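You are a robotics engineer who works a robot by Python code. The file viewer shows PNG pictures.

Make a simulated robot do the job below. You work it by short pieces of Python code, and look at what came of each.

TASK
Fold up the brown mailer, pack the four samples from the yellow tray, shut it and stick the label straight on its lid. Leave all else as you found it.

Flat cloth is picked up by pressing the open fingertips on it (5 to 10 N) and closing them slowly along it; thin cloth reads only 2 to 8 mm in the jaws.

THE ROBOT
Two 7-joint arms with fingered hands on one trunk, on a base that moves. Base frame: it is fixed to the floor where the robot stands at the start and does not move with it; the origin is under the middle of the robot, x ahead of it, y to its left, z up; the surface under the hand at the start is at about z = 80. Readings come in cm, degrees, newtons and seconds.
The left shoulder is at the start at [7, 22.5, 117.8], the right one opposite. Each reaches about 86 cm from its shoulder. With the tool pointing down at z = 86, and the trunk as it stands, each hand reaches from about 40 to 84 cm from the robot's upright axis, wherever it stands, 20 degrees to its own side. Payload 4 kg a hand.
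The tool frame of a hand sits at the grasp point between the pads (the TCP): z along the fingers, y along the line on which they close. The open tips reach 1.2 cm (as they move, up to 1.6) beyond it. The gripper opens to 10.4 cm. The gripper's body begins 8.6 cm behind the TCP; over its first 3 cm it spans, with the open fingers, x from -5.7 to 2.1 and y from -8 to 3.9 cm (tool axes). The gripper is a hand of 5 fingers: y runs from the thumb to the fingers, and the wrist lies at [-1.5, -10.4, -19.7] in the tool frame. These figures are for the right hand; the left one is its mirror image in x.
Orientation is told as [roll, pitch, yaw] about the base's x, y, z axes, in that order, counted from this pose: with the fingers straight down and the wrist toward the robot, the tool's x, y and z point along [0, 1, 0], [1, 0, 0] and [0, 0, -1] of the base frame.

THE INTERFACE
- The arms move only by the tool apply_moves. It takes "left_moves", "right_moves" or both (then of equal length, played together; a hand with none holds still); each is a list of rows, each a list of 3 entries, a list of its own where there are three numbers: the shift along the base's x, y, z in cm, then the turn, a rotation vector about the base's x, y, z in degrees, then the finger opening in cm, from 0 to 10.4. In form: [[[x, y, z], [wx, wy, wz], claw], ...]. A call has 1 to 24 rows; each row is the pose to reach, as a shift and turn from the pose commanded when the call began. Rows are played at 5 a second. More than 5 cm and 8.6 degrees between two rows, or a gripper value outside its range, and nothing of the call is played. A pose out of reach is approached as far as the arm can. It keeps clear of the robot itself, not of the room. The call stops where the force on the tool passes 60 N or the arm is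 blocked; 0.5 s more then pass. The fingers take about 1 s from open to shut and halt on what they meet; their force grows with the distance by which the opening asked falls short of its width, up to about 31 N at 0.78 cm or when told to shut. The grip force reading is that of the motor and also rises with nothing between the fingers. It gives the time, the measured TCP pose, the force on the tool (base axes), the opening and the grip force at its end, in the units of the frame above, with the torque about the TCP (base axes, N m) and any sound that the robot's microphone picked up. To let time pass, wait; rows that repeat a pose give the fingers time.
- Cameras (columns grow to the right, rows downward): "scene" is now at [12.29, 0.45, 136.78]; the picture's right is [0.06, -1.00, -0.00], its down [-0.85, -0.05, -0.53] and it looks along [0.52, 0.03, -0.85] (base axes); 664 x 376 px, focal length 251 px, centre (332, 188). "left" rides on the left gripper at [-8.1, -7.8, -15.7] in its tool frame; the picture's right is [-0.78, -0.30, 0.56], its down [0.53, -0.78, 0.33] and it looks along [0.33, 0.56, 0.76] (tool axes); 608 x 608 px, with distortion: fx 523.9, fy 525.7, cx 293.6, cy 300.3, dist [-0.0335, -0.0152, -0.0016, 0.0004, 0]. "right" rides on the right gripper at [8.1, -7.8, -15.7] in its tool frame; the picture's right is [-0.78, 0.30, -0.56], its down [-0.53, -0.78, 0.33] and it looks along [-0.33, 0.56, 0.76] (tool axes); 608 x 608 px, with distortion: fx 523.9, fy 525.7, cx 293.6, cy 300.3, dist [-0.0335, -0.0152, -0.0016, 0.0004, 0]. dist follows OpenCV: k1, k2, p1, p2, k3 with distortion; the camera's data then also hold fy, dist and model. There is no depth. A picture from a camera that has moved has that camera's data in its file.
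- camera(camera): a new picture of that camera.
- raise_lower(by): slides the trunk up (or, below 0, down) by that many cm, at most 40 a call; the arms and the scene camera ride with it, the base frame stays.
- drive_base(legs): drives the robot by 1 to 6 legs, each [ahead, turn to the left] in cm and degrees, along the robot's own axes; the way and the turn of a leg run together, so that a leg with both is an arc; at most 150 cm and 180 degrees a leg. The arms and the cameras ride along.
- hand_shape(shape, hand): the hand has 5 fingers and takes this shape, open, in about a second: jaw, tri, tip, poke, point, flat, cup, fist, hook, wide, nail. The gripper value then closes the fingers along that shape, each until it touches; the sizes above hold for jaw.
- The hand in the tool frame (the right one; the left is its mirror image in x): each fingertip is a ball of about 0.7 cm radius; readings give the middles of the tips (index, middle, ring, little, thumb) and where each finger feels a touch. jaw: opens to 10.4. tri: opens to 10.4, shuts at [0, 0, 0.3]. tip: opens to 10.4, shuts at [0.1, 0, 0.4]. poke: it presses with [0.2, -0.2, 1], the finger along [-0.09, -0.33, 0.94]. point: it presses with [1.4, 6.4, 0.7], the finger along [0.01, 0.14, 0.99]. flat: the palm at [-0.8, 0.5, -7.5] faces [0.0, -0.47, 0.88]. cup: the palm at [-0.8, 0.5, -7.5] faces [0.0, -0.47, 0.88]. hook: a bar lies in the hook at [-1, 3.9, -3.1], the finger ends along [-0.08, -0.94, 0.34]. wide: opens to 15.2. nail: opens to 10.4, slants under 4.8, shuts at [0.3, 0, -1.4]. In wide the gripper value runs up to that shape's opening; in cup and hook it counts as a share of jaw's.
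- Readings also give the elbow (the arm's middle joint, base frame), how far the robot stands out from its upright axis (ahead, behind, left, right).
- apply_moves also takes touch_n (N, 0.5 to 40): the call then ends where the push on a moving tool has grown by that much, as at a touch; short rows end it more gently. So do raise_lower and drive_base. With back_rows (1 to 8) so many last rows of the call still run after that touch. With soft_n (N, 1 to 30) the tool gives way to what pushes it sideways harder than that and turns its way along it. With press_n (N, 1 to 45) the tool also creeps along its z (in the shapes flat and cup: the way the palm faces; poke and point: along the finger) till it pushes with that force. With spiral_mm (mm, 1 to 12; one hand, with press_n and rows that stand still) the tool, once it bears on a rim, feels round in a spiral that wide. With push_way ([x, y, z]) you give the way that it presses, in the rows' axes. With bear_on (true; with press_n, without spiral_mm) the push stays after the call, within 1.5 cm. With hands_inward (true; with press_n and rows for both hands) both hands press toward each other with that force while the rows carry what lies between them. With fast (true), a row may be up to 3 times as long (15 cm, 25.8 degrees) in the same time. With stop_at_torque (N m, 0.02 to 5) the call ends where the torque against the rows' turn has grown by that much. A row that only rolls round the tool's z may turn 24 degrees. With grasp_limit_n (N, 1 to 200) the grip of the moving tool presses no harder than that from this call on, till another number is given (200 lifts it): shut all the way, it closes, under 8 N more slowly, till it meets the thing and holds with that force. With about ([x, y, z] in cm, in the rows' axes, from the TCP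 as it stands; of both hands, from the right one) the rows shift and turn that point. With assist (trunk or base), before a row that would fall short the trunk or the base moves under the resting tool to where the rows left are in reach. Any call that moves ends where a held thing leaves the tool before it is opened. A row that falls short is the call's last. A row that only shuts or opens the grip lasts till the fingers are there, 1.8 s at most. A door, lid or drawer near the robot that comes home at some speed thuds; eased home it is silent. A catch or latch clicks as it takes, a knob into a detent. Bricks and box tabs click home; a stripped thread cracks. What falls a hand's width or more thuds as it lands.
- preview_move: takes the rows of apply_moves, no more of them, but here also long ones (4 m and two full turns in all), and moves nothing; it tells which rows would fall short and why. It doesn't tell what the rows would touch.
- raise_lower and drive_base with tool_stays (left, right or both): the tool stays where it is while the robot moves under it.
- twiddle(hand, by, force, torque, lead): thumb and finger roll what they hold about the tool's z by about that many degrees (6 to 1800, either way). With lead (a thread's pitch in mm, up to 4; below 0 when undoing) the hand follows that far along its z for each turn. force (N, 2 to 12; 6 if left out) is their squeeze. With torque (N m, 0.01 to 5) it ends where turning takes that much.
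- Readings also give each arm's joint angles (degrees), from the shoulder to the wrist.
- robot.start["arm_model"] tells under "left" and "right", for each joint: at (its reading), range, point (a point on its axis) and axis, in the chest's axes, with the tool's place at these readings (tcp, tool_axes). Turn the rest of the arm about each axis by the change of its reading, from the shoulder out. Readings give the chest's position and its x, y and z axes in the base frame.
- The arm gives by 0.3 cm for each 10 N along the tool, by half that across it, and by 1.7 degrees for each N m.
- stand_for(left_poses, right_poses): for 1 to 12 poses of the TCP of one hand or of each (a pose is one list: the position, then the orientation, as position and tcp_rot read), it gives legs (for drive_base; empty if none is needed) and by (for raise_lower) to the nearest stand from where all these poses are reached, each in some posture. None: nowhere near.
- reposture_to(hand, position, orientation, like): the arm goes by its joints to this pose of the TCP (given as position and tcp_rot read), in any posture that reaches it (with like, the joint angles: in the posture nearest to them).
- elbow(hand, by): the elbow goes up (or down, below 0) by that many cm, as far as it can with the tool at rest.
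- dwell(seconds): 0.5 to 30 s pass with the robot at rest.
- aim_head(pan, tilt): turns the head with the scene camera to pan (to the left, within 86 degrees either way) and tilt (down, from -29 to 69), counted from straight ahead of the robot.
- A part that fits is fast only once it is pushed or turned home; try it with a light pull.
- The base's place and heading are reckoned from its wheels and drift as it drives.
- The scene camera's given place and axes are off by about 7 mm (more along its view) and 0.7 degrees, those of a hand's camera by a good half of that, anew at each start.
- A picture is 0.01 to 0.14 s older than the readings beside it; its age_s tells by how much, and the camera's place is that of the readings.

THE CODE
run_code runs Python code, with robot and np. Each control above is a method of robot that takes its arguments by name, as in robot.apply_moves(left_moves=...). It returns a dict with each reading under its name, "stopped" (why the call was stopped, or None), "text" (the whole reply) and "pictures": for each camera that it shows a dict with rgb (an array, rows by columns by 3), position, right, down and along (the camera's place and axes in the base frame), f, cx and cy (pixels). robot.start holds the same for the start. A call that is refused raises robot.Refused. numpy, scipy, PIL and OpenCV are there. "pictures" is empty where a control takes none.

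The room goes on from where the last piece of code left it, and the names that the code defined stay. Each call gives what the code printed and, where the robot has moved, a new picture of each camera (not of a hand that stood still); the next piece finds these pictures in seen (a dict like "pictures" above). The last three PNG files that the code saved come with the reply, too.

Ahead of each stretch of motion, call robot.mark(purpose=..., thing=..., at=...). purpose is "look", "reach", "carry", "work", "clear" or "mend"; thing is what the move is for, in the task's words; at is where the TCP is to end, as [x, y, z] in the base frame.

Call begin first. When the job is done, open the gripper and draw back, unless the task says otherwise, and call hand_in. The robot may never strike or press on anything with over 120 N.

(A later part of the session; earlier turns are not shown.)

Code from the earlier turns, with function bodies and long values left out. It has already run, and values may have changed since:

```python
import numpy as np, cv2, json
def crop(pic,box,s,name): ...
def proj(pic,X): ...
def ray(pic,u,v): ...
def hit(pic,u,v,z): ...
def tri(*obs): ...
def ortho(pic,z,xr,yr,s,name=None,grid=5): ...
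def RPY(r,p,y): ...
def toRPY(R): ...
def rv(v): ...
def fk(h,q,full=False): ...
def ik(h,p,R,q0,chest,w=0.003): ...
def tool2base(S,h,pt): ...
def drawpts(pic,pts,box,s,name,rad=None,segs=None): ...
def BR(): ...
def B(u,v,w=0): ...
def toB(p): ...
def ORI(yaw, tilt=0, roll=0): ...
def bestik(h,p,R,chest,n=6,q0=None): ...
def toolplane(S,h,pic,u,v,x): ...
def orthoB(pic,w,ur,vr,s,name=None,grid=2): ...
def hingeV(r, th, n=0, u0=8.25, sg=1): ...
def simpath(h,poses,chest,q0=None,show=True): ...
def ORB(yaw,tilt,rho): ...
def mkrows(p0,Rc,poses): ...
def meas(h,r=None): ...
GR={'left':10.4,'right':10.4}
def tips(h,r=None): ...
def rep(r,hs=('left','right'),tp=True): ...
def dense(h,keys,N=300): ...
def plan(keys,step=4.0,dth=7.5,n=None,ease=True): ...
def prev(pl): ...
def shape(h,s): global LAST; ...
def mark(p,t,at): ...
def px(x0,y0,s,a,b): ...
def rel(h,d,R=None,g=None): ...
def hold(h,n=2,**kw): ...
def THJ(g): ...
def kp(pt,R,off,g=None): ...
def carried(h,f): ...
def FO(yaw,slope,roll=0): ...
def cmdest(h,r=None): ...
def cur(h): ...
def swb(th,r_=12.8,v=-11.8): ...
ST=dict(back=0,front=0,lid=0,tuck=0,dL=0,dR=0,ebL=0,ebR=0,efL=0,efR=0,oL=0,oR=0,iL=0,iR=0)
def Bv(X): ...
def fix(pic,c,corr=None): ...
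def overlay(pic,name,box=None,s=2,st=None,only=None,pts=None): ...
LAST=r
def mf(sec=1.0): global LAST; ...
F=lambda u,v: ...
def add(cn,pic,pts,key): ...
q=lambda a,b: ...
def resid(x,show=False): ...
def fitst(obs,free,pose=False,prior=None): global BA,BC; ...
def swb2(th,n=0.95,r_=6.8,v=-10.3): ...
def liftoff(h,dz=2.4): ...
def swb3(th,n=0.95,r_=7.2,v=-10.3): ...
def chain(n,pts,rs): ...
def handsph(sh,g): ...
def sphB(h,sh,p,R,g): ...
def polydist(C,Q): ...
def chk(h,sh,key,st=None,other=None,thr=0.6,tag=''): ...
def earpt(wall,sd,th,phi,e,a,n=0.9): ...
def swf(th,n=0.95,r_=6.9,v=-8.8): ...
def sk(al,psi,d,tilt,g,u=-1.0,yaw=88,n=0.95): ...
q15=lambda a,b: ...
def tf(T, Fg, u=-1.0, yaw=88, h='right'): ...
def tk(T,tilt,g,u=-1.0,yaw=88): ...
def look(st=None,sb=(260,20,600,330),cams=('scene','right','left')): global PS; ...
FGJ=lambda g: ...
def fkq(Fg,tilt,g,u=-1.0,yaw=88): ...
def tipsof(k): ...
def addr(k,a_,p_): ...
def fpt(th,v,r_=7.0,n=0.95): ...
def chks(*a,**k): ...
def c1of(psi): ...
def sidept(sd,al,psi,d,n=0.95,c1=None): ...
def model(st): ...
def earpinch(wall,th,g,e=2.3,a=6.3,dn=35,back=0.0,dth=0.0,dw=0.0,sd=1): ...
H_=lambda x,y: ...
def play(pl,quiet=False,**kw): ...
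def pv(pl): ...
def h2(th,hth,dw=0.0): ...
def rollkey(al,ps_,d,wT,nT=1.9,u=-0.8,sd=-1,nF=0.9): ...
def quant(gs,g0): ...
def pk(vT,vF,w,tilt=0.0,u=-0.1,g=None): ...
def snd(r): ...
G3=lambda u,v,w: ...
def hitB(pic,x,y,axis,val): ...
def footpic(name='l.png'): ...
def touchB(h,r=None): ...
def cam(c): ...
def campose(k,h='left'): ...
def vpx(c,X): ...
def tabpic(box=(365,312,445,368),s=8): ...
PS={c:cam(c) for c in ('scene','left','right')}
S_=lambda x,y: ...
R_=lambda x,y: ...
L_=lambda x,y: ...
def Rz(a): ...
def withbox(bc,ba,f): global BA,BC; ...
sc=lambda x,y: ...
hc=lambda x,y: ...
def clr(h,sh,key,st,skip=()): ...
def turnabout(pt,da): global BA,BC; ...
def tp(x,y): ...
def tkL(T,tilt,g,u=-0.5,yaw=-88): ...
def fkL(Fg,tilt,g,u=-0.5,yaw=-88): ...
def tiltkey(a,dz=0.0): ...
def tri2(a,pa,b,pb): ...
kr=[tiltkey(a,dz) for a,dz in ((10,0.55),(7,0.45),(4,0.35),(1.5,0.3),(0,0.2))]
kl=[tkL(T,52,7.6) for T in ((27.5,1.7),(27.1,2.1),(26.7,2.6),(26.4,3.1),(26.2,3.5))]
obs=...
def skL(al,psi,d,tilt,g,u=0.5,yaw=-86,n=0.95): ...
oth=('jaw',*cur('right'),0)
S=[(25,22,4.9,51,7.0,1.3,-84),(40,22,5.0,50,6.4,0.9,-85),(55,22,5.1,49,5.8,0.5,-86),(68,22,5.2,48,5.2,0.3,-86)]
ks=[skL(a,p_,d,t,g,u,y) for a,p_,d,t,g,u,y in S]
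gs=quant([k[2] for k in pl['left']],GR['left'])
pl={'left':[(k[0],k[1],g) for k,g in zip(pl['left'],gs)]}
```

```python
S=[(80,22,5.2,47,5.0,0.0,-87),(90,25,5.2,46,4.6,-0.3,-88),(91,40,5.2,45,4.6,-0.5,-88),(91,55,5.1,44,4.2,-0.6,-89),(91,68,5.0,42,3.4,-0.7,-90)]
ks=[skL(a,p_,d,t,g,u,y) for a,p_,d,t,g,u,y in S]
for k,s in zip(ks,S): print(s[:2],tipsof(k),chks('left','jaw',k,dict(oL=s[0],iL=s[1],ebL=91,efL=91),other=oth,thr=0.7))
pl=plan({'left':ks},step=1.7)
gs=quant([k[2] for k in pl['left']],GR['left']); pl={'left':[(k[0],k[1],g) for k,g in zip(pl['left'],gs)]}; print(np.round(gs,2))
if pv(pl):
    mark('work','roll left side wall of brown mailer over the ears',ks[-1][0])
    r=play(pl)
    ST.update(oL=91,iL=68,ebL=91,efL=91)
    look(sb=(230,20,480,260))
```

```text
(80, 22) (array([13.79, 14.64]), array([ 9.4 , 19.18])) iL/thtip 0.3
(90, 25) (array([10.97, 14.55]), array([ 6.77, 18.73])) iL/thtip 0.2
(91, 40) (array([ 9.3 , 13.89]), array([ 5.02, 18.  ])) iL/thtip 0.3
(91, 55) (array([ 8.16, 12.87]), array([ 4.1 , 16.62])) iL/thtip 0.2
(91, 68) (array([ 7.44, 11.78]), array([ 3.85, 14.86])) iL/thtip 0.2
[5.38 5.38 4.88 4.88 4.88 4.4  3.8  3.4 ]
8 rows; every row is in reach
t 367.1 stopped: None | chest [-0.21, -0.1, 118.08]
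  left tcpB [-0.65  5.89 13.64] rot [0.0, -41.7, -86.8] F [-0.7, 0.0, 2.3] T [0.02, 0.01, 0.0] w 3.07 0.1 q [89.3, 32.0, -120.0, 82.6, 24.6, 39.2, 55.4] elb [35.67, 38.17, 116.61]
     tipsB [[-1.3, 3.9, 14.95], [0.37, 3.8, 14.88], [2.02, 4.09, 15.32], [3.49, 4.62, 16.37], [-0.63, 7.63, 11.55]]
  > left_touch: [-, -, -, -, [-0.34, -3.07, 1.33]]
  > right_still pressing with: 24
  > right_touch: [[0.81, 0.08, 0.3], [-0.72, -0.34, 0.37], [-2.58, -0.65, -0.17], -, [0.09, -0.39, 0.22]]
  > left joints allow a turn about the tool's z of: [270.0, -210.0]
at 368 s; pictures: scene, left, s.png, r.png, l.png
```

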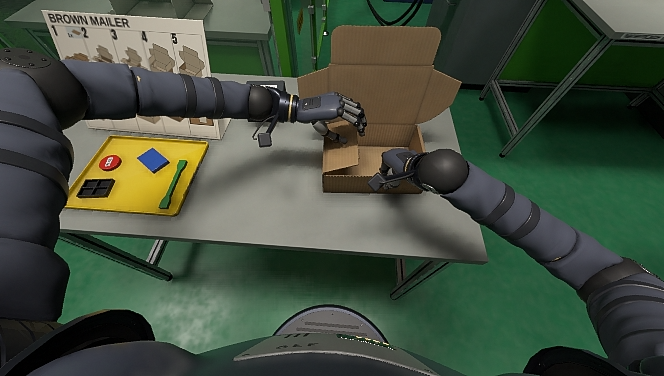

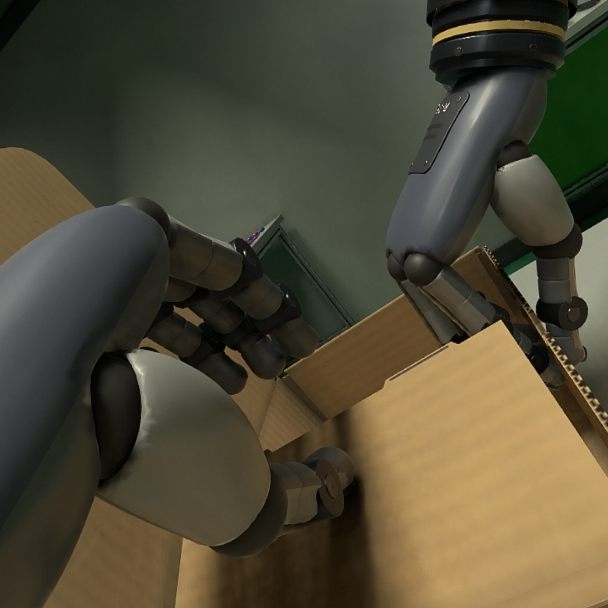

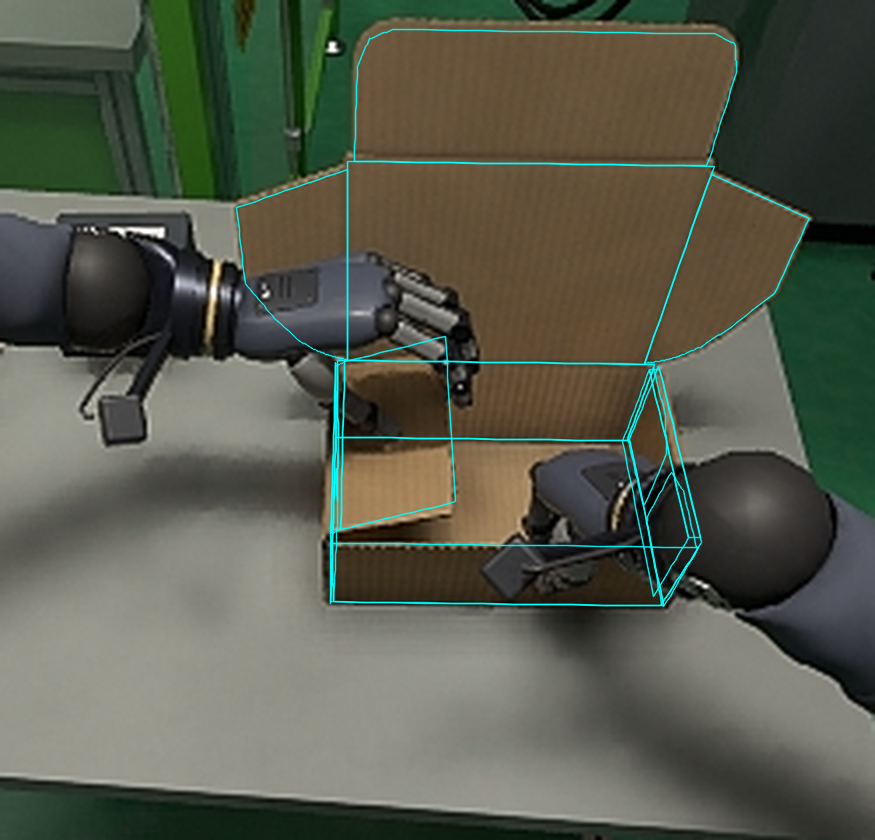

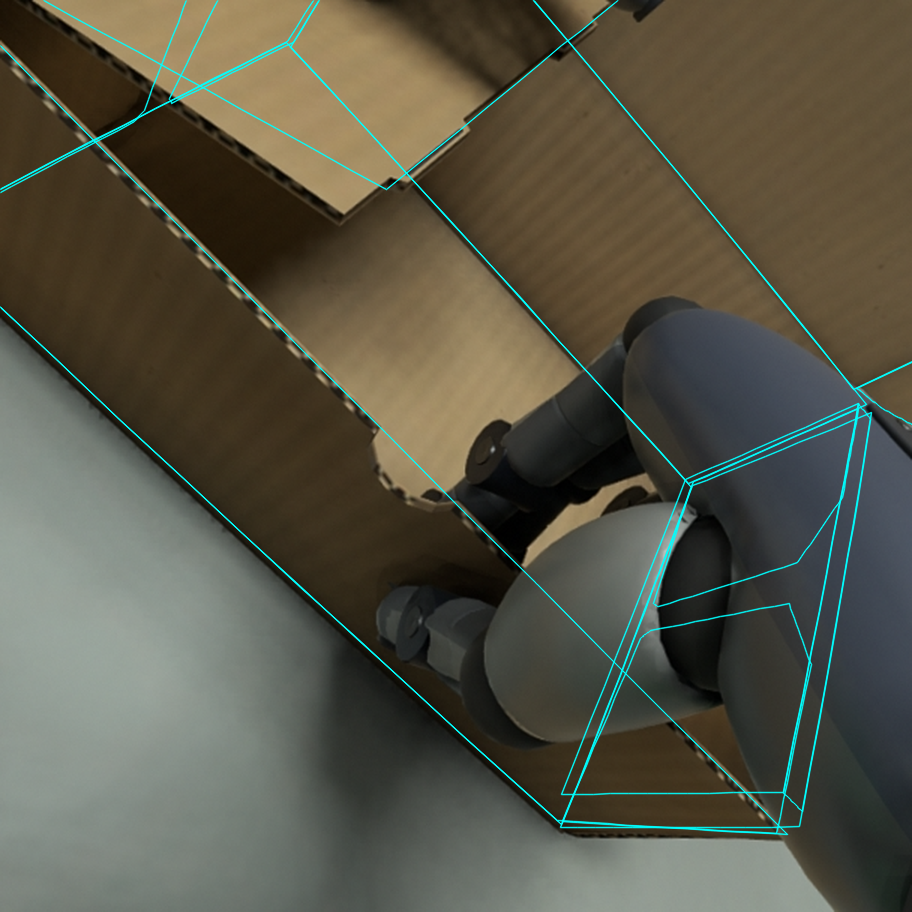

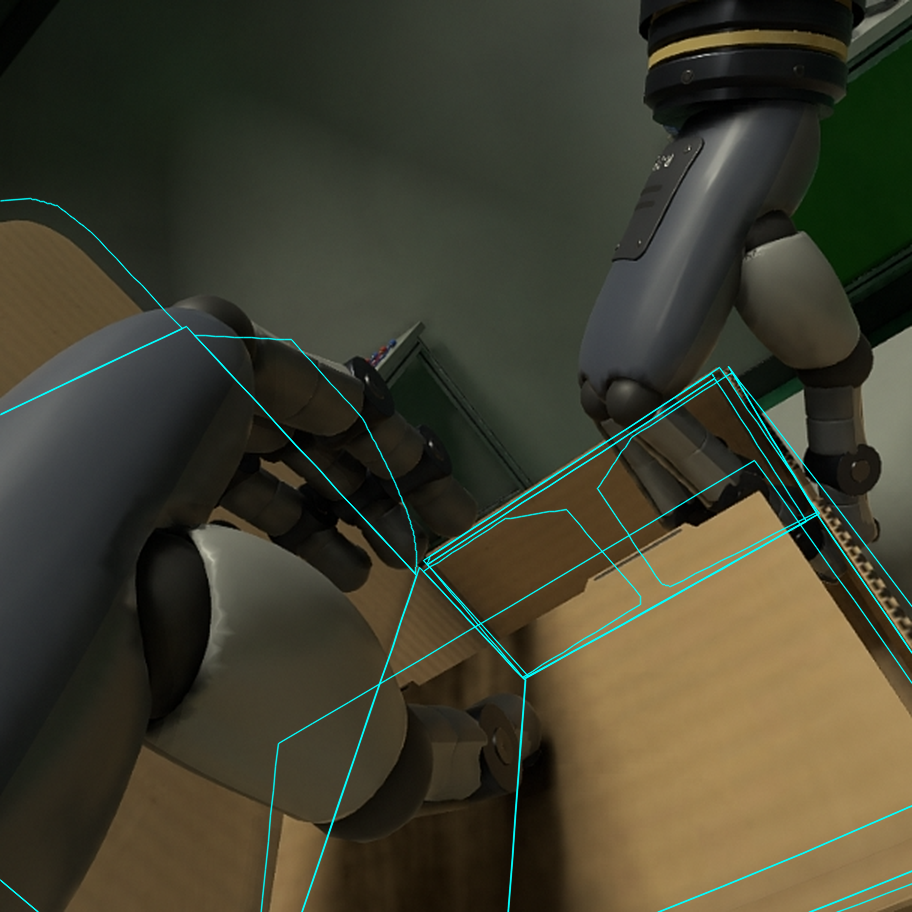

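```python
fs=fix(PS['scene'],'scene'); fl=fix(PS['left'],'left'); fr=fix(PS['right'],'right')
X,e=tri((fl,*hc(759,490)),(fr,*hc(340,213)),(fs,*sc(451,513))); print('corner top face',toB(X),e)
X,e=tri((fl,*hc(680,529)),(fr,*hc(404,178))); print('tab line front',toB(X),e)
X,e=tri((fl,*hc(595,579)),(fr,*hc(465,129))); print('tab line back',toB(X),e)
print(touchB('left'))
for al,ps_ in [(91,68),(89,76),(88,78),(86,80)]: print(al,ps_,sidept(1,al,ps_,8.0,0.25).round(2),sidept(1,al,ps_,5.0,0.25).round(2))
crop(PS['scene'],(315,120,375,200),12,'t.png')
```

```text
corner top face [-7.70187337  4.50018376 11.06994487] [np.float64(0.3788105000229961), np.float64(0.20041209053643258), np.float64(0.20326927390898025)]
tab line front [-5.59097555  4.29969986 11.14838387] [np.float64(0.30863071442494966), np.float64(0.3086307144249411)]
tab line back [-3.096473    4.29168027 11.19677264] [np.float64(0.23516404392348528), np.float64(0.2351640439234972)]
[None, None, None, None, [-0.97, 7.3, 10.6]]
91 68 [ 4.39 12.2 ] [ 7.19 11.13]
89 76 [ 4.37 11.36] [ 7.27 10.58]
88 78 [ 4.47 11.21] [ 7.38 10.48]
86 80 [ 4.77 11.2 ] [ 7.68 10.47]
at 368 s; pictures: t.png
```

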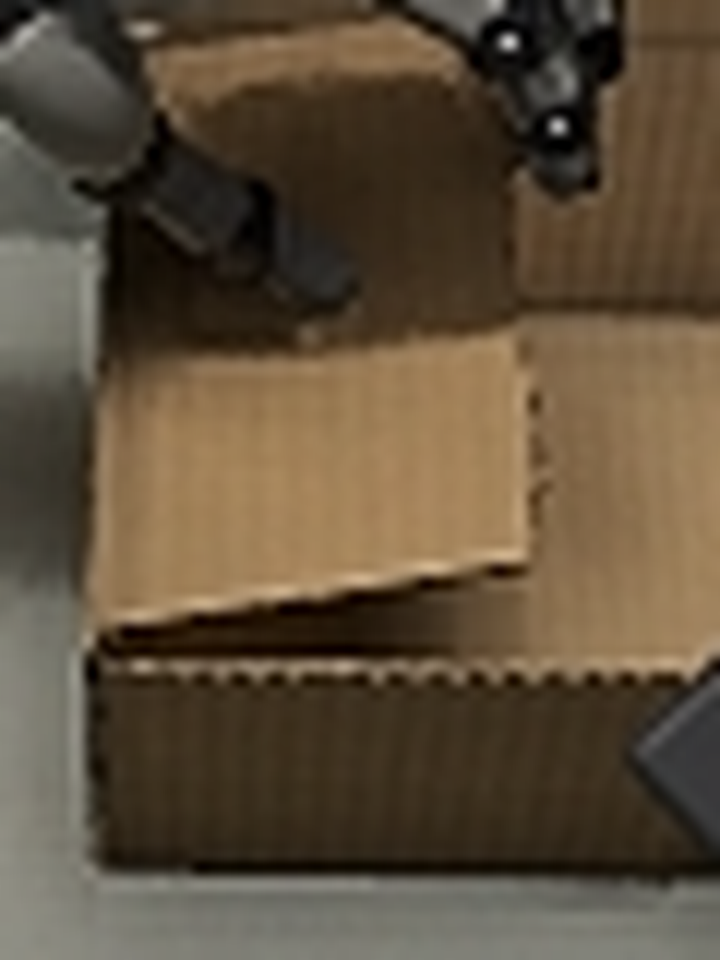

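```python
ST.update(oL=88,iL=78)
def tfL(T,Fg,u=-0.7,yaw=-90):
    T=np.array(T,float);Fg=np.array(Fg,float);d=Fg-T
    tilt=np.degrees(np.arctan2(d[1],-d[0])); L=np.linalg.norm(d); tilt+=np.degrees(0.12/L); g=max(0,L-1.36)
    return kp(B(u,Fg[0],Fg[1]),ORI(yaw,tilt),FGJ(g),g)
K=[tkL((7.5,11.55),32,1.9,-0.7,-90),tkL((7.55,11.45),21,0.9,-0.7,-90),tkL((7.7,11.25),13,0.5,-0.7,-90)]
F1=sidept(1,88,83,6.4,0.88); print(F1)
K+=[fkL(F1,6,0.5,-0.7,-90)]
for g,ps_,t in ((1.8,84,2),(3.2,85,1),(4.6,86,0),(6.0,86,0),(7.3,87,0),(8.3,88,0)):
    K.append(fkL(sidept(1,88.5,ps_,6.2,0.88),t,g,-0.7,-90))
pss=[78,78,79,83,84,85,86,86,87,88]
for k,ps_ in zip(K,pss): print(ps_,tipsof(k),chks('left','jaw',k,dict(iL=ps_),other=oth,thr=0.8))
K0=[tkL((7.45,11.7),38,2.7,-0.7,-90),K[0],tkL((7.5,11.5),26.5,1.35,-0.7,-90)]+K[1:]
pl={'left':K0}; pv(pl)
```

```text
[ 5.96676806 10.84775012]
78 (array([ 7.5 , 11.55]), array([ 4.7 , 13.16])) iL/thtip 0.6
78 (array([ 7.55, 11.45]), array([ 5.43, 12.14])) iL/thtip 0.5; iL/idxtip 0.8; iL/midtip 0.7
79 (array([ 7.7 , 11.25]), array([ 5.89, 11.54])) iL/thtip 0.5; iL/idxtip 0.4; iL/midtip 0.4; iL/ringtip 0.8
83 (array([ 7.8 , 10.78]), array([ 5.97, 10.85])) iL/thtip 0.4; iL/idxtip 0.3; iL/mid 0.8; iL/midtip 0.2; iL/ringtip 0.6
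84 (array([ 9.17, 10.65]), array([ 6.04, 10.64])) iL/thtip 0.6; iL/idx 0.7; iL/idxtip 0.2; iL/mid 0.7; iL/midtip 0.2; iL/ringtip 0.6
85 (array([10.54, 10.57]), array([ 6.01, 10.53])) iL/thtip 0.7; iL/idx 0.7; iL/idxtip 0.2; iL/mid 0.7; iL/midtip 0.2; iL/ringtip 0.6
86 (array([11.9 , 10.53]), array([ 5.97, 10.41])) iL/idx 0.7; iL/idxtip 0.2; iL/mid 0.7; iL/midtip 0.2; iL/ringtip 0.6
86 (array([13.3 , 10.53]), array([ 5.97, 10.41])) iL/idx 0.7; iL/idxtip 0.2; iL/mid 0.7; iL/midtip 0.2; iL/ringtip 0.6
87 (array([14.58, 10.41]), array([ 5.95, 10.29])) iL/idx 0.8; iL/idxtip 0.2; iL/mid 0.7; iL/midtip 0.2; iL/ringtip 0.6
88 (array([15.55, 10.29]), array([ 5.92, 10.17])) iL/idx 0.8; iL/idxtip 0.2; iL/mid 0.7; iL/midtip 0.2; iL/ringtip 0.6
12 rows; every row is in reach
at 368 s; pictures: scene
```

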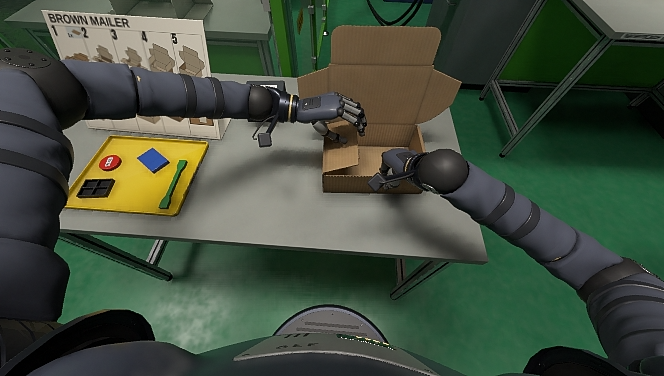

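```python
mark('work','roll left side wall of brown mailer over the ears',K0[-1][0])
r=play(pl)
ST.update(oL=88.5,iL=88)
print(touchB('left'))
look(sb=(280,90,440,220),cams=('scene','right','left'))
```

```text
t 371.3 stopped: None | chest [-0.23, -0.02, 118.4]
  left tcpB [-0.52 10.76 10.48] rot [-0.2, 0.3, -86.3] F [0.2, 0.9, 0.1] T [0.04, 0.01, -0.05] w 8.54 0.0 q [112.4, 15.9, -142.6, 85.6, -7.2, 30.0, 101.0] elb [37.21, 30.31, 129.2]
     tipsB [[-1.17, 5.99, 10.08], [0.57, 5.98, 9.99], [2.22, 5.89, 10.33], [3.72, 5.88, 12.0], [-0.58, 17.13, 10.44]]
  > left_touch: [-, -, -, -, [0.04, -5.67, 0.31]]
  > right_still pressing with: 24
  > right_touch: [[0.81, 0.11, 0.42], [-0.72, -0.35, 0.39], [-2.56, -0.83, -0.17], -, [0.19, -0.39, 0.22]]
  > left joints allow a turn about the tool's z of: [310.0, -20.0]
[None, None, None, None, [-0.48, 16.43, 10.2]]
at 371 s; pictures: scene, left, s.png, r.png, l.png
```

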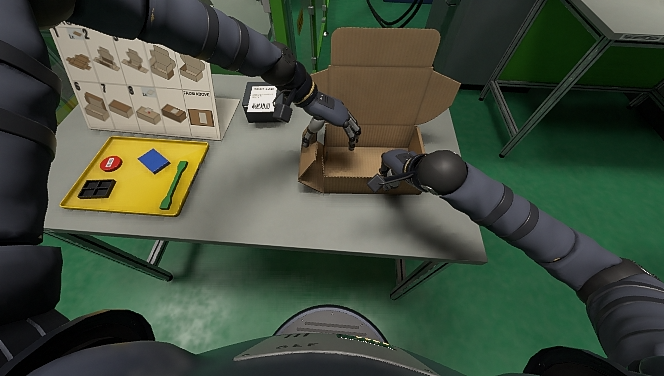

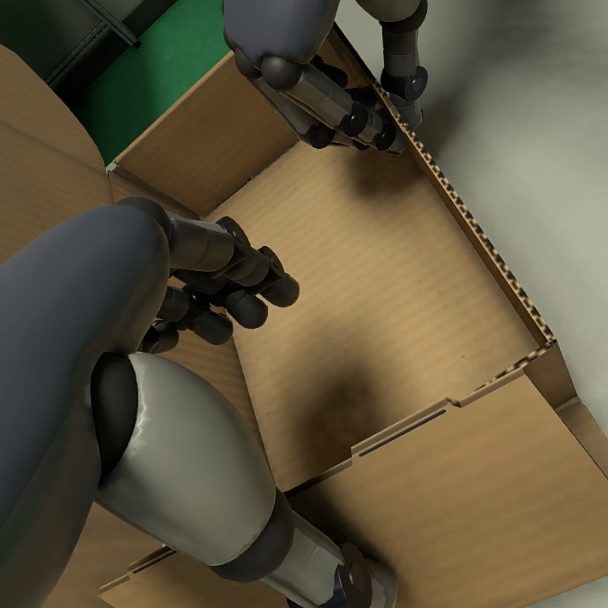

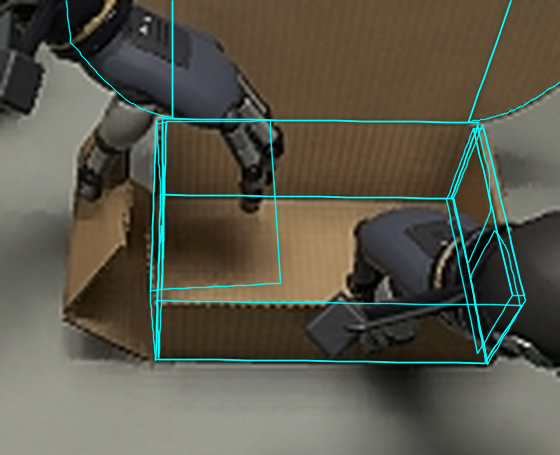

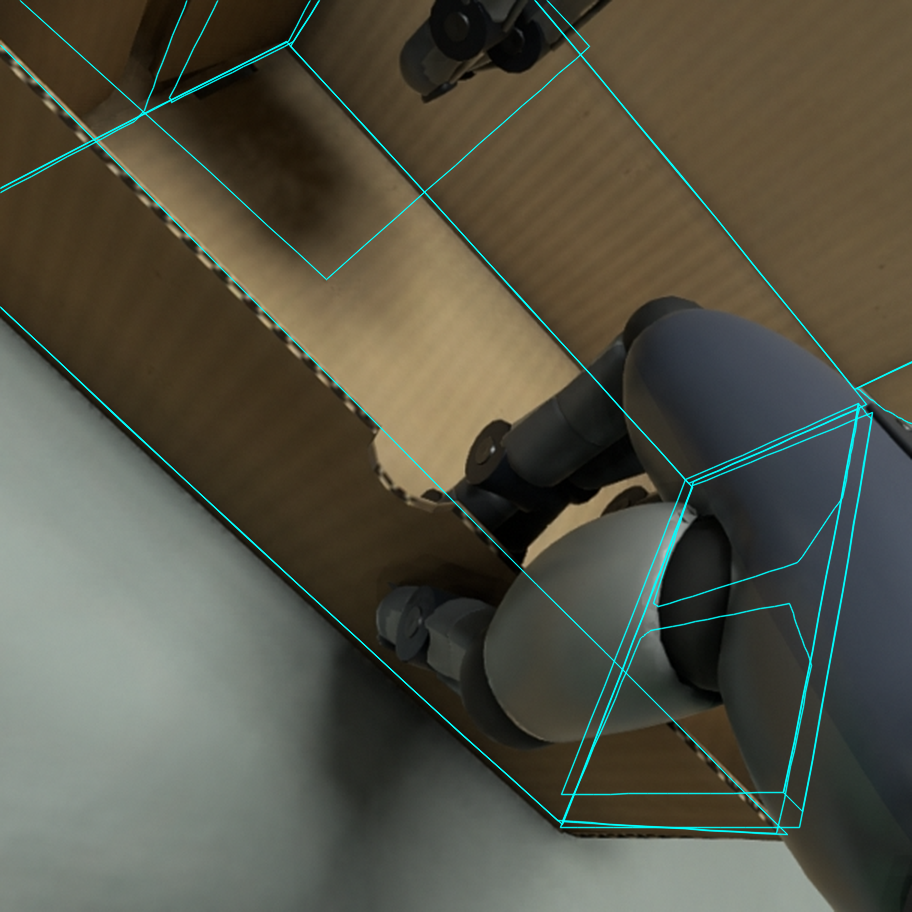

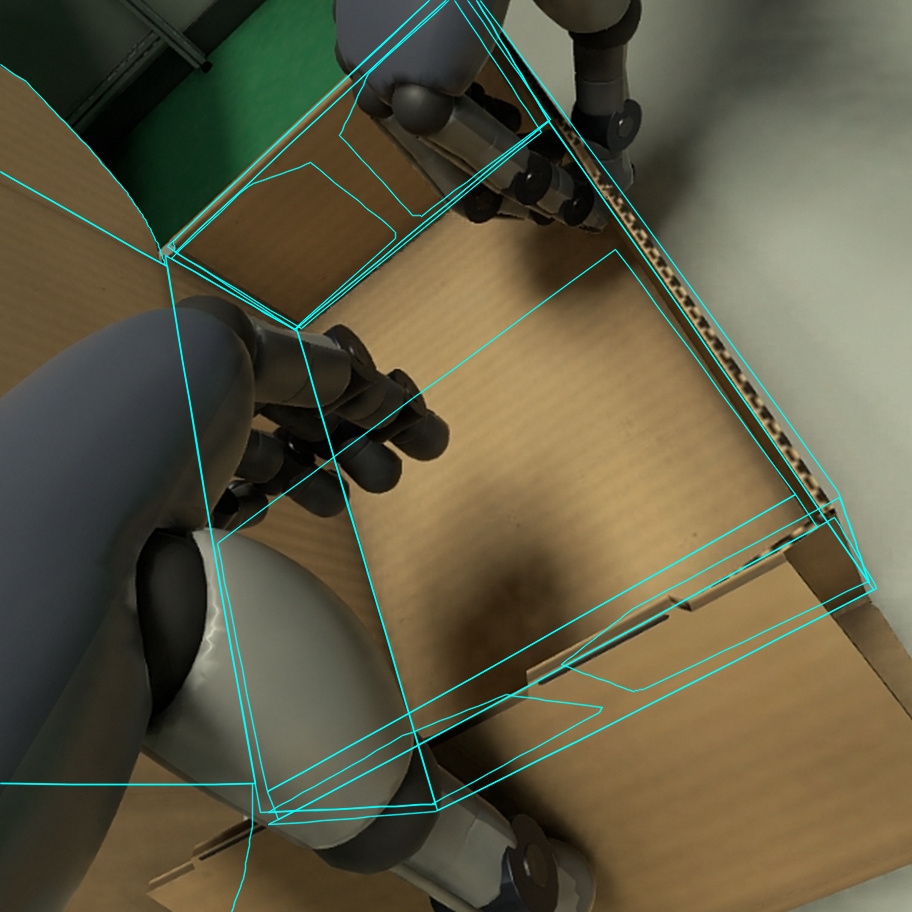

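```python
fs=fix(PS['scene'],'scene'); fl=fix(PS['left'],'left')
sc2=lambda x,y:(280+x/3.5-.5,90+y/3.5-.5)
print(hitB(fl,*hc(786,563),0,-7.6), hitB(fl,*hc(152,893),0,7.6), hitB(fs,*sc2(128,243),0,-7.6), hitB(fs,*sc2(63,318),0,-8.3))
obs=[('scene',PS['scene'],('iL',2),sc2(128,243)),('scene',PS['scene'],('oL',2),sc2(63,318)),('left',PS['left'],('iL',2),hc(784,553))]
fitst(obs,['oL','iL'])
look(sb=(280,90,440,220),cams=('scene',))
print(LAST['left_fingertips'],LAST['left_gripper_width']); _=mf(0.5); print(_['left_fingertips'],_['left_gripper_width'])
```

```text
[-7.6  16.02 18.38] [ 7.6  14.45 13.38] [-7.6  14.12 13.37] [-8.3  19.01  5.74]
{'oL': np.float64(42.4), 'iL': np.float64(81.0)} [55.32 -7.52 80.  ] 3.7 res 2.9 1.38
[[-0.65, 4.77, 0.38], [1.09, 4.78, 0.46], [2.74, 4.87, 0.11], [4.24, 4.87, -1.56], [-0.06, -6.37, 0.07]] 8.54
['left_mean force: [0.1, 0.76, 1.73]', 'left_touch: [-, -, -, -, [-0.01, -4.81, 0.64]]', 'right_mean force: [-0.79, -4.3, 23.09]', 'right_touch: [[0.84, 0.14, 0.39], [-0.69, -0.31, 0.27], [-2.46, -0.82, -0.13], -, [0.14, -0.45, 0.19]]']
[[-0.65, 4.77, 0.38], [1.12, 4.85, 0.41], [2.75, 4.93, 0.01], [4.31, 5.02, -1.52], [0.05, -5.3, 0.13]] 8.42
at 372 s; pictures: scene, left, s.png
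```

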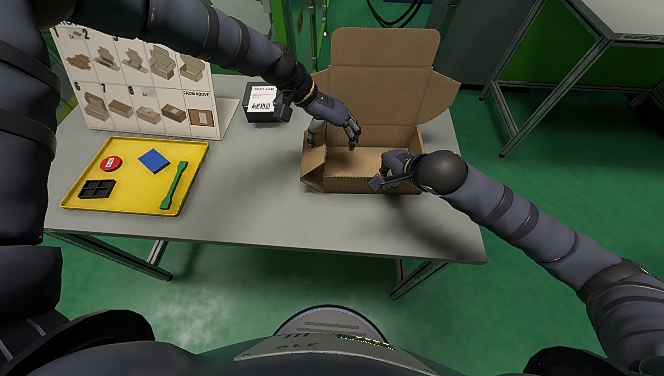

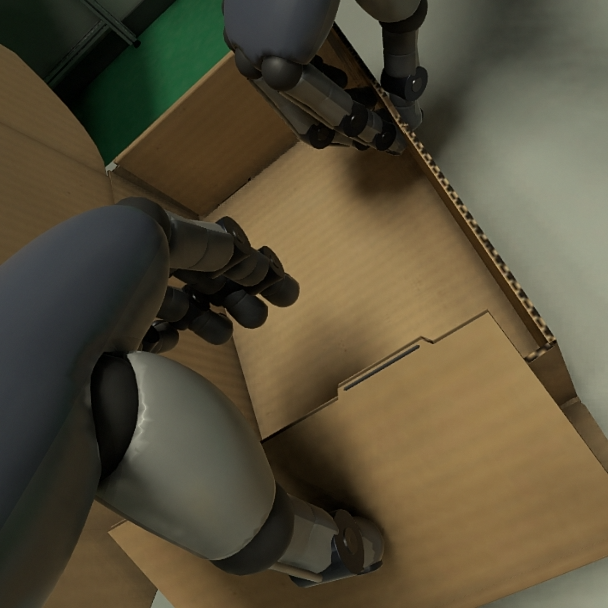

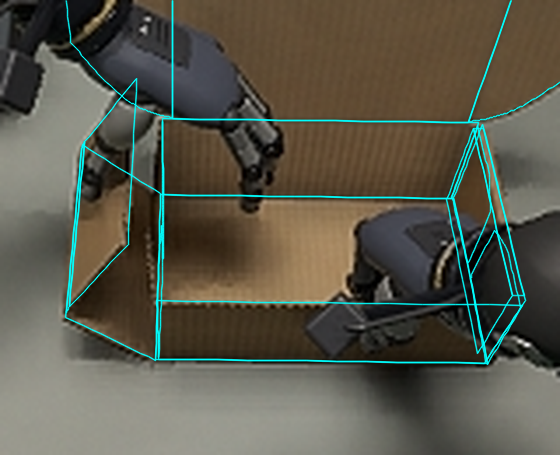

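```python
g=8.3
K=[fkL((7.2,12.2),2,g,-0.7,-90),fkL((10.5,15.0),4,g,-0.7,-90),fkL((16.0,15.9),7,g,-0.7,-89),fkL((20.3,15.3),10,g,-0.7,-88)]
pl=plan({'left':K},step=3.0)
for k in pl['left']: print(tipsof(k),chks('left','jaw',k,dict(oL=40,iL=70),other=oth,thr=0.8))
if pv(pl):
    mark('mend','left side wall of brown mailer',K[-1][0])
    r=play(pl)
    look(dict(oL=38,iL=68),sb=(270,90,430,220),cams=('scene','left'))
```

```text
(array([16.27, 11.35]), array([ 6.64, 11.44])) iL/th -0.4; iL/thtip 0.1
(array([18.09, 13.26]), array([ 8.47, 13.62])) 
(array([20.42, 14.5 ]), array([10.81, 15.09])) 
(array([23.11, 14.81]), array([13.52, 15.65])) 
(array([25.83, 14.83]), array([16.27, 15.91])) 
(array([28.51, 14.23]), array([18.98, 15.63])) 
(array([29.8 , 13.75]), array([20.3, 15.3])) 
7 rows; every row is in reach
t 374.2 stopped: None | chest [-0.18, -0.01, 118.53]
  left tcpB [-0.91 25.22 14.87] rot [-0.2, -9.9, -84.2] F [0.3, -0.7, -0.6] T [0.04, 0.0, 0.02] w 8.25 0.0 q [106.7, 50.0, -125.3, 91.6, -28.7, 45.0, 102.1] elb [28.89, 46.5, 123.67]
     tipsB [[-1.38, 20.44, 15.32], [0.39, 20.42, 15.3], [2.02, 20.47, 15.7], [3.58, 20.7, 17.22], [-1.09, 29.97, 13.66]]
  > right_still pressing with: 24
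  > right_touch: [[0.83, 0.09, 0.36], [-0.67, -0.34, 0.3], [-2.48, -0.87, -0.1], -, [0.2, -0.44, 0.23]]
  > left joints allow a turn about the tool's z of: [300.0, -30.0]
at 374 s; pictures: scene, left, s.png, l.png
```

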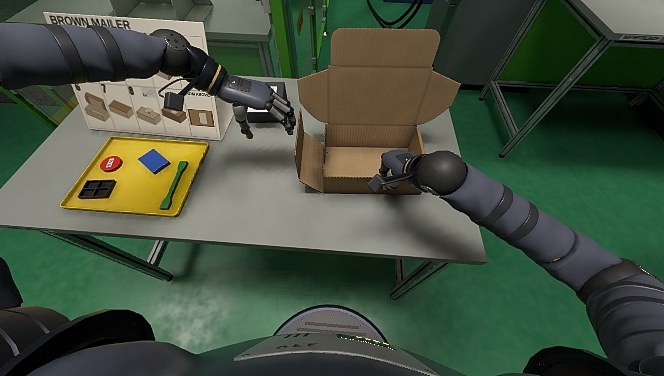

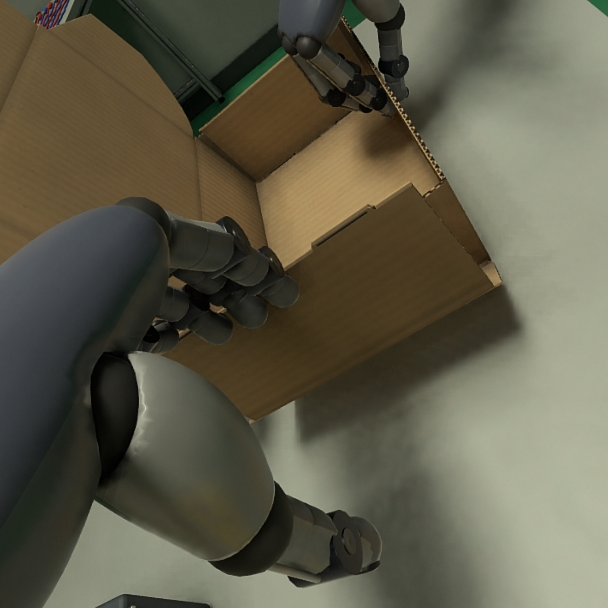

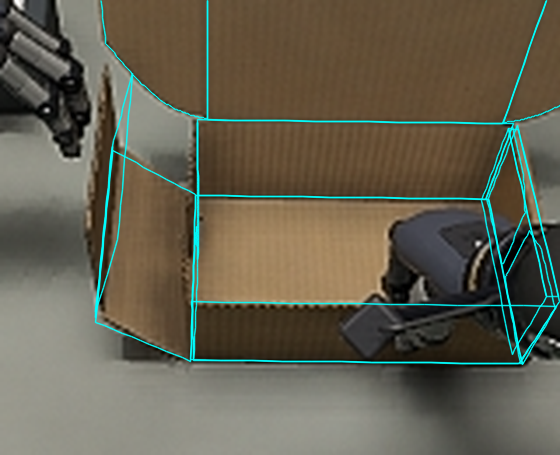

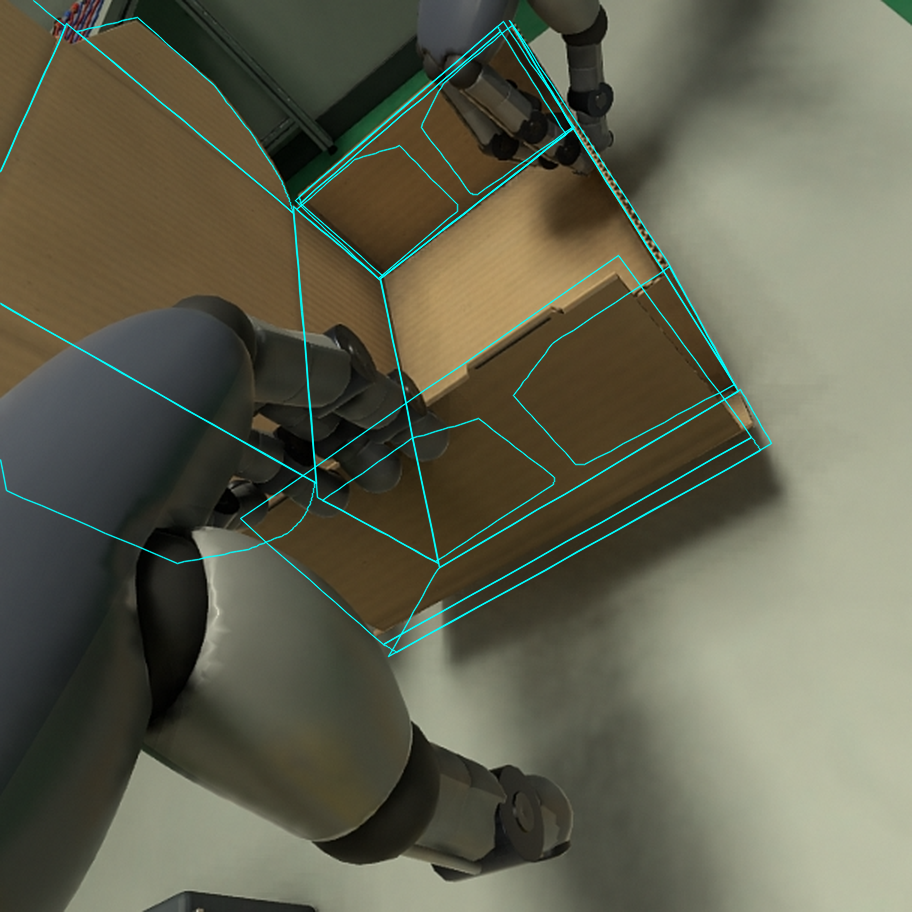

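```python
sc3=lambda x,y:(270+x/3.5-.5,90+y/3.5-.5)
obs=[('scene',PS['scene'],('iL',2),sc3(91,227)),('scene',PS['scene'],('iL',1),sc3(107,66)),('scene',PS['scene'],('oL',2),sc3(98,313)),('left',PS['left'],('iL',2),hc(613,272)),('left',PS['left'],('oL',2),hc(752,425))]
fitst(obs,['oL','iL'])
a0,p0=ST['oL'],ST['iL']; g=8.3
S=[(a0,p0,6.6,10,1.7),(a0+6,p0+1,6.0,10,1.0),(60,p0+3,5.9,9,0.88),(74,p0+6,5.9,8,0.88),(87,62,5.9,6,0.88),(90,76,5.9,4,0.88),(90,90,5.9,2,0.88),(90,105,6.0,1,0.88)]
K=[fkL(sidept(1,a,p_,d,n),t,g,-0.7,-90) for a,p_,d,t,n in S]
for k,s in zip(K,S): print(s[:2],tipsof(k),chks('left','jaw',k,dict(oL=s[0],iL=s[1]),other=oth,thr=0.7))
pl=plan({'left':K},step=1.9)
if pv(pl):
    mark('work','roll left side wall of brown mailer over the ears',K[-1][0])
    r=play(pl); print(touchB('left'))
    ST.update(oL=90,iL=105)
    look(sb=(280,90,440,220))
```

```text
{'oL': np.float64(44.1), 'iL': np.float64(47.7)} [55.32 -7.52 80.  ] 3.7 res 1.9 1.14
(np.float64(44.1), np.float64(47.7)) (array([29.74, 12.01]), array([20.23, 13.57])) 
(np.float64(50.1), np.float64(48.7)) (array([27.57, 12.05]), array([18.07, 13.6 ])) iL/idx 0.6; iL/idxtip 0.4; iL/mid 0.6; iL/midtip 0.3; iL/ringtip 0.5
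(60, np.float64(50.7)) (array([24.91, 12.78]), array([15.38, 14.17])) iL/idx 0.6; iL/idxtip 0.2; iL/mid 0.6; iL/midtip 0.2; iL/ringtip 0.4
(74, np.float64(53.7)) (array([21.17, 13.04]), array([11.62, 14.26])) iL/idxtip 0.3; iL/mid 0.7; iL/midtip 0.2; iL/ringtip 0.5
(87, 62) (array([17.42, 12.1 ]), array([ 7.83, 12.99])) iL/idxtip 0.3; iL/midtip 0.2; iL/ringtip 0.6
(90, 76) (array([15.98, 10.76]), array([ 6.37, 11.31])) iL/idxtip 0.3; iL/midtip 0.2; iL/ringtip 0.6
(90, 90) (array([15.55,  9.54]), array([5.92, 9.76])) iL/idxtip 0.3; iL/midtip 0.2; iL/ringtip 0.6
(90, 105) (array([15.41,  8.  ]), array([5.78, 8.05])) iL/idxtip 0.3; iL/midtip 0.2; iL/ringtip 0.6
12 rows; every row is in reach
t 377.1 stopped: None | chest [-0.18, -0.01, 118.53]
  left tcpB [-0.76 10.45  8.52] rot [-0.1, -0.9, -86.3] F [0.5, -0.2, 2.8] T [-0.1, -0.05, 0.02] w 8.27 0.0 q [102.7, 22.6, -129.6, 84.9, -31.5, 31.2, 116.0] elb [37.67, 33.63, 124.06]
     tipsB [[-1.39, 5.56, 8.19], [0.36, 5.6, 8.18], [1.99, 5.52, 8.58], [3.55, 5.46, 10.11], [-0.77, 15.34, 8.07]]
  > left_touch: [-, [1.05, 5.05, 1.18], -, -, -]
  > right_still pressing with: 24
  > right_touch: [[0.82, 0.17, 0.34], [-0.68, -0.32, 0.32], [-2.55, -0.82, -0.05], -, [0.25, -0.37, 0.2]]
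  > left joints allow a turn about the tool's z of: [320.0, -20.0]
[None, [0.29, 5.39, 7.42], None, None, None]
at 377 s; pictures: scene, left, s.png, r.png, l.png
```

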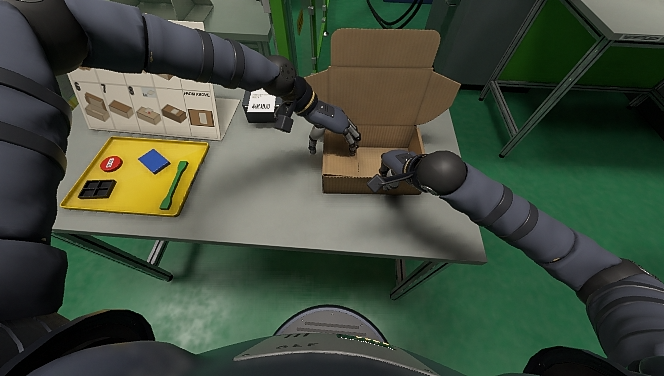

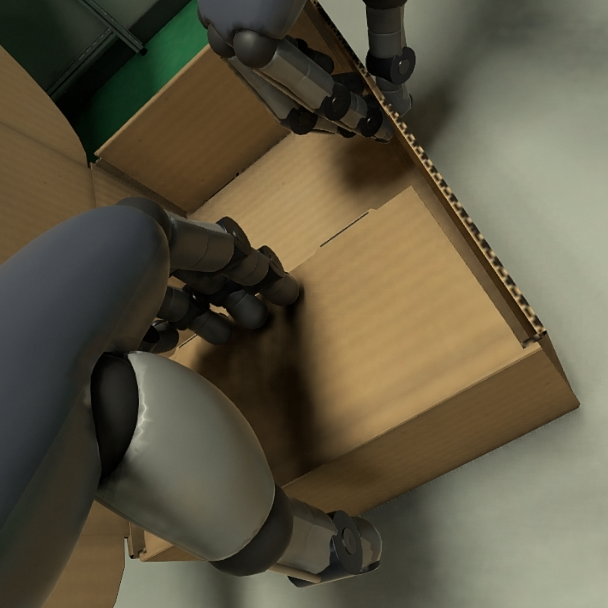

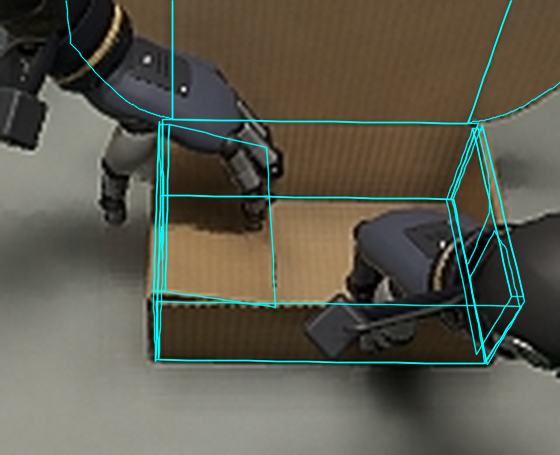

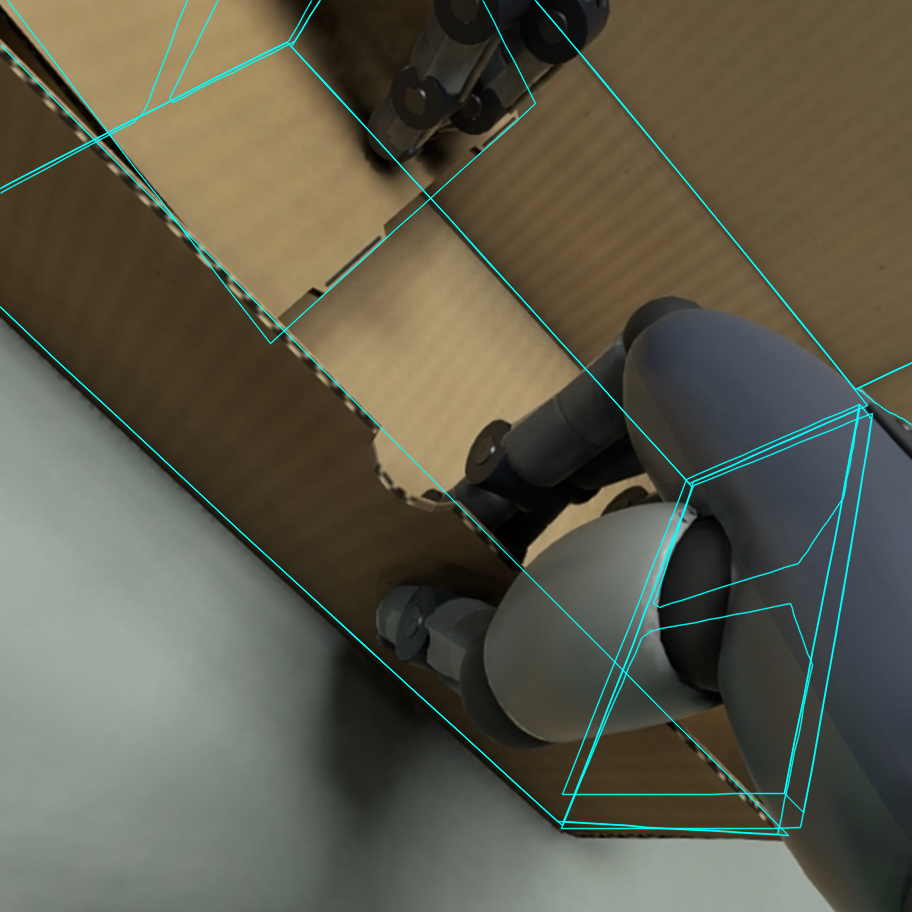

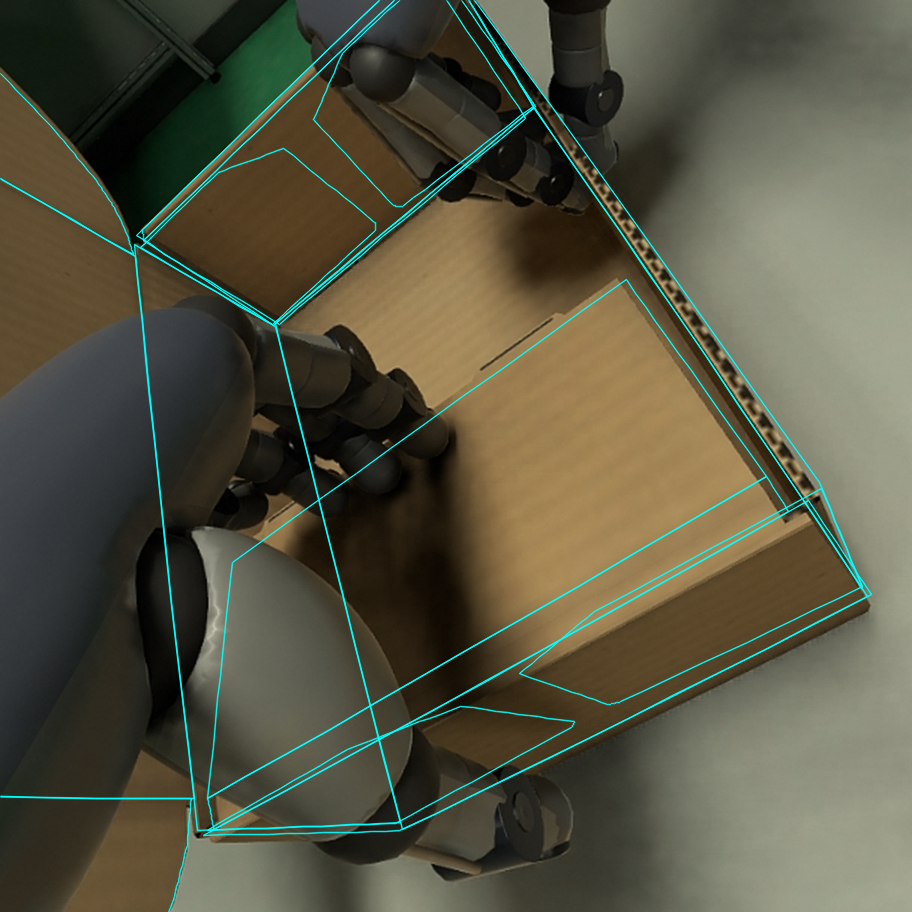

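```python
S=[(118,6.15,15.0),(130,6.2,14.6),(142,6.25,14.4),(152,6.3,14.3),(161,6.35,14.2)]
K=[]
for ps_,d,vT in S:
    Fg=sidept(1,89.5,ps_,d,0.88)-[0,0.12]; K.append(tfL((vT,Fg[1]+0.1),Fg))
for k,s in zip(K,S): print(s[0],round(k[2],2),tipsof(k),chks('left','jaw',k,dict(oL=89.5,iL=s[0]),other=oth,thr=0.6))
gs=quant([k[2] for k in K],GR['left']); print(gs)
pl={'left':[(k[0],k[1],g) for k,g in zip(K,gs)]}
if pv(pl):
    r=play(pl); _=mf(0.5); print(touchB('left'),tips('left') if callable(tips) else '')
    ST.update(oL=89.5,iL=161)
    look(sb=(280,90,440,220)); crop(PS['right'],(40,0,240,130),5,'t.png')
```

```text
118 7.63 (array([14.97,  6.67]), array([6.01, 6.57])) iL/idx 0.6; iL/idxtip 0.2; iL/mid 0.6; iL/midtip 0.1; iL/ringtip 0.5
130 6.71 (array([14.57,  5.46]), array([6.53, 5.36])) oL/th 0.5; iL/idx 0.5; iL/idxtip 0.2; iL/mid 0.5; iL/midtip 0.2; iL/ringtip 0.5; sL/th 0.5
142 5.75 (array([14.37,  4.37]), array([7.3 , 4.27])) oL/th 0.4; iL/idx 0.5; iL/idxtip 0.2; iL/mid 0.5; iL/midtip 0.2; iL/ringtip 0.4; sL/th 0.4
152 4.85 (array([14.27,  3.58]), array([8.09, 3.48])) oL/th 0.3; iL/idx 0.4; iL/idxtip 0.2; iL/mid 0.4; iL/midtip 0.2; iL/ringtip 0.4; sL/th 0.3
161 3.92 (array([14.17,  3.  ]), array([8.92, 2.9 ])) oL/th 0.2; iL/idx 0.4; iL/idxtip 0.3; iL/mid 0.4; iL/midtip 0.2; iL/ring 0.5; iL/ringtip 0.4; sL/th 0.2
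[np.float64(7.625941526523895), np.float64(6.709101086102986), np.float64(5.745369230059319), np.float64(4.845908988860987), np.float64(3.9160596521886815)]
5 rows; every row is in reach
t 378.6 stopped: None | chest [-0.22, 0.04, 118.52]
  left tcpB [-0.59 11.75  3.65] rot [-0.1, 0.2, -86.3] F [0.1, 3.1, 3.8] T [0.01, 0.01, 0.0] w 3.44 4.7 q [96.9, 22.2, -130.5, 81.7, -32.7, 29.2, 112.7] elb [38.0, 33.47, 120.96]
     tipsB [[-1.11, 9.57, 3.27], [0.58, 9.44, 3.34], [2.04, 9.47, 3.63], [3.72, 9.35, 4.9], [-0.57, 13.67, 3.55]]
  > left_touch: [[-0.55, 1.72, 0.49], -, -, -, [0.05, -1.15, 0.06]]
  > right_still pressing with: 24
  > right_touch: [[0.8, 0.09, 0.36], [-0.75, -0.33, 0.18], [-2.55, -0.88, -0.08], -, [0.21, -0.41, 0.18]]
  > left joints allow a turn about the tool's z of: [320.0, -20.0]
['left_mean force: [-0.06, -0.61, 1.12]', 'left_touch: [[-0.5, 1.93, 0.6], [1.13, 1.94, 0.57], [2.68, 1.77, 0.33], -, [0.08, -1.52, 0.35]]', 'right_mean force: [-0.41, -3.11, 23.55]', 'right_touch: [[0.79, 0.21, 0.33], [-0.71, -0.29, 0.28], [-2.52, -0.76, -0.15], -, [0.2, -0.48, 0.27]]']
[[-1.18, 9.57, 2.69], [0.45, 9.56, 2.72], [2.0, 9.73, 2.96], None, [-0.59, 13.02, 2.96]] [[53.57408278  1.44552544 82.87148537]
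 [55.19772684  1.59777502 82.8716599 ]
 [56.67796962  1.79968683 83.28204138]
 [58.37231346  2.1022732  84.54273183]
 [53.72495481  6.21417023 82.9480656 ]]
at 379 s; pictures: scene, left, r.png, l.png, t.png
```

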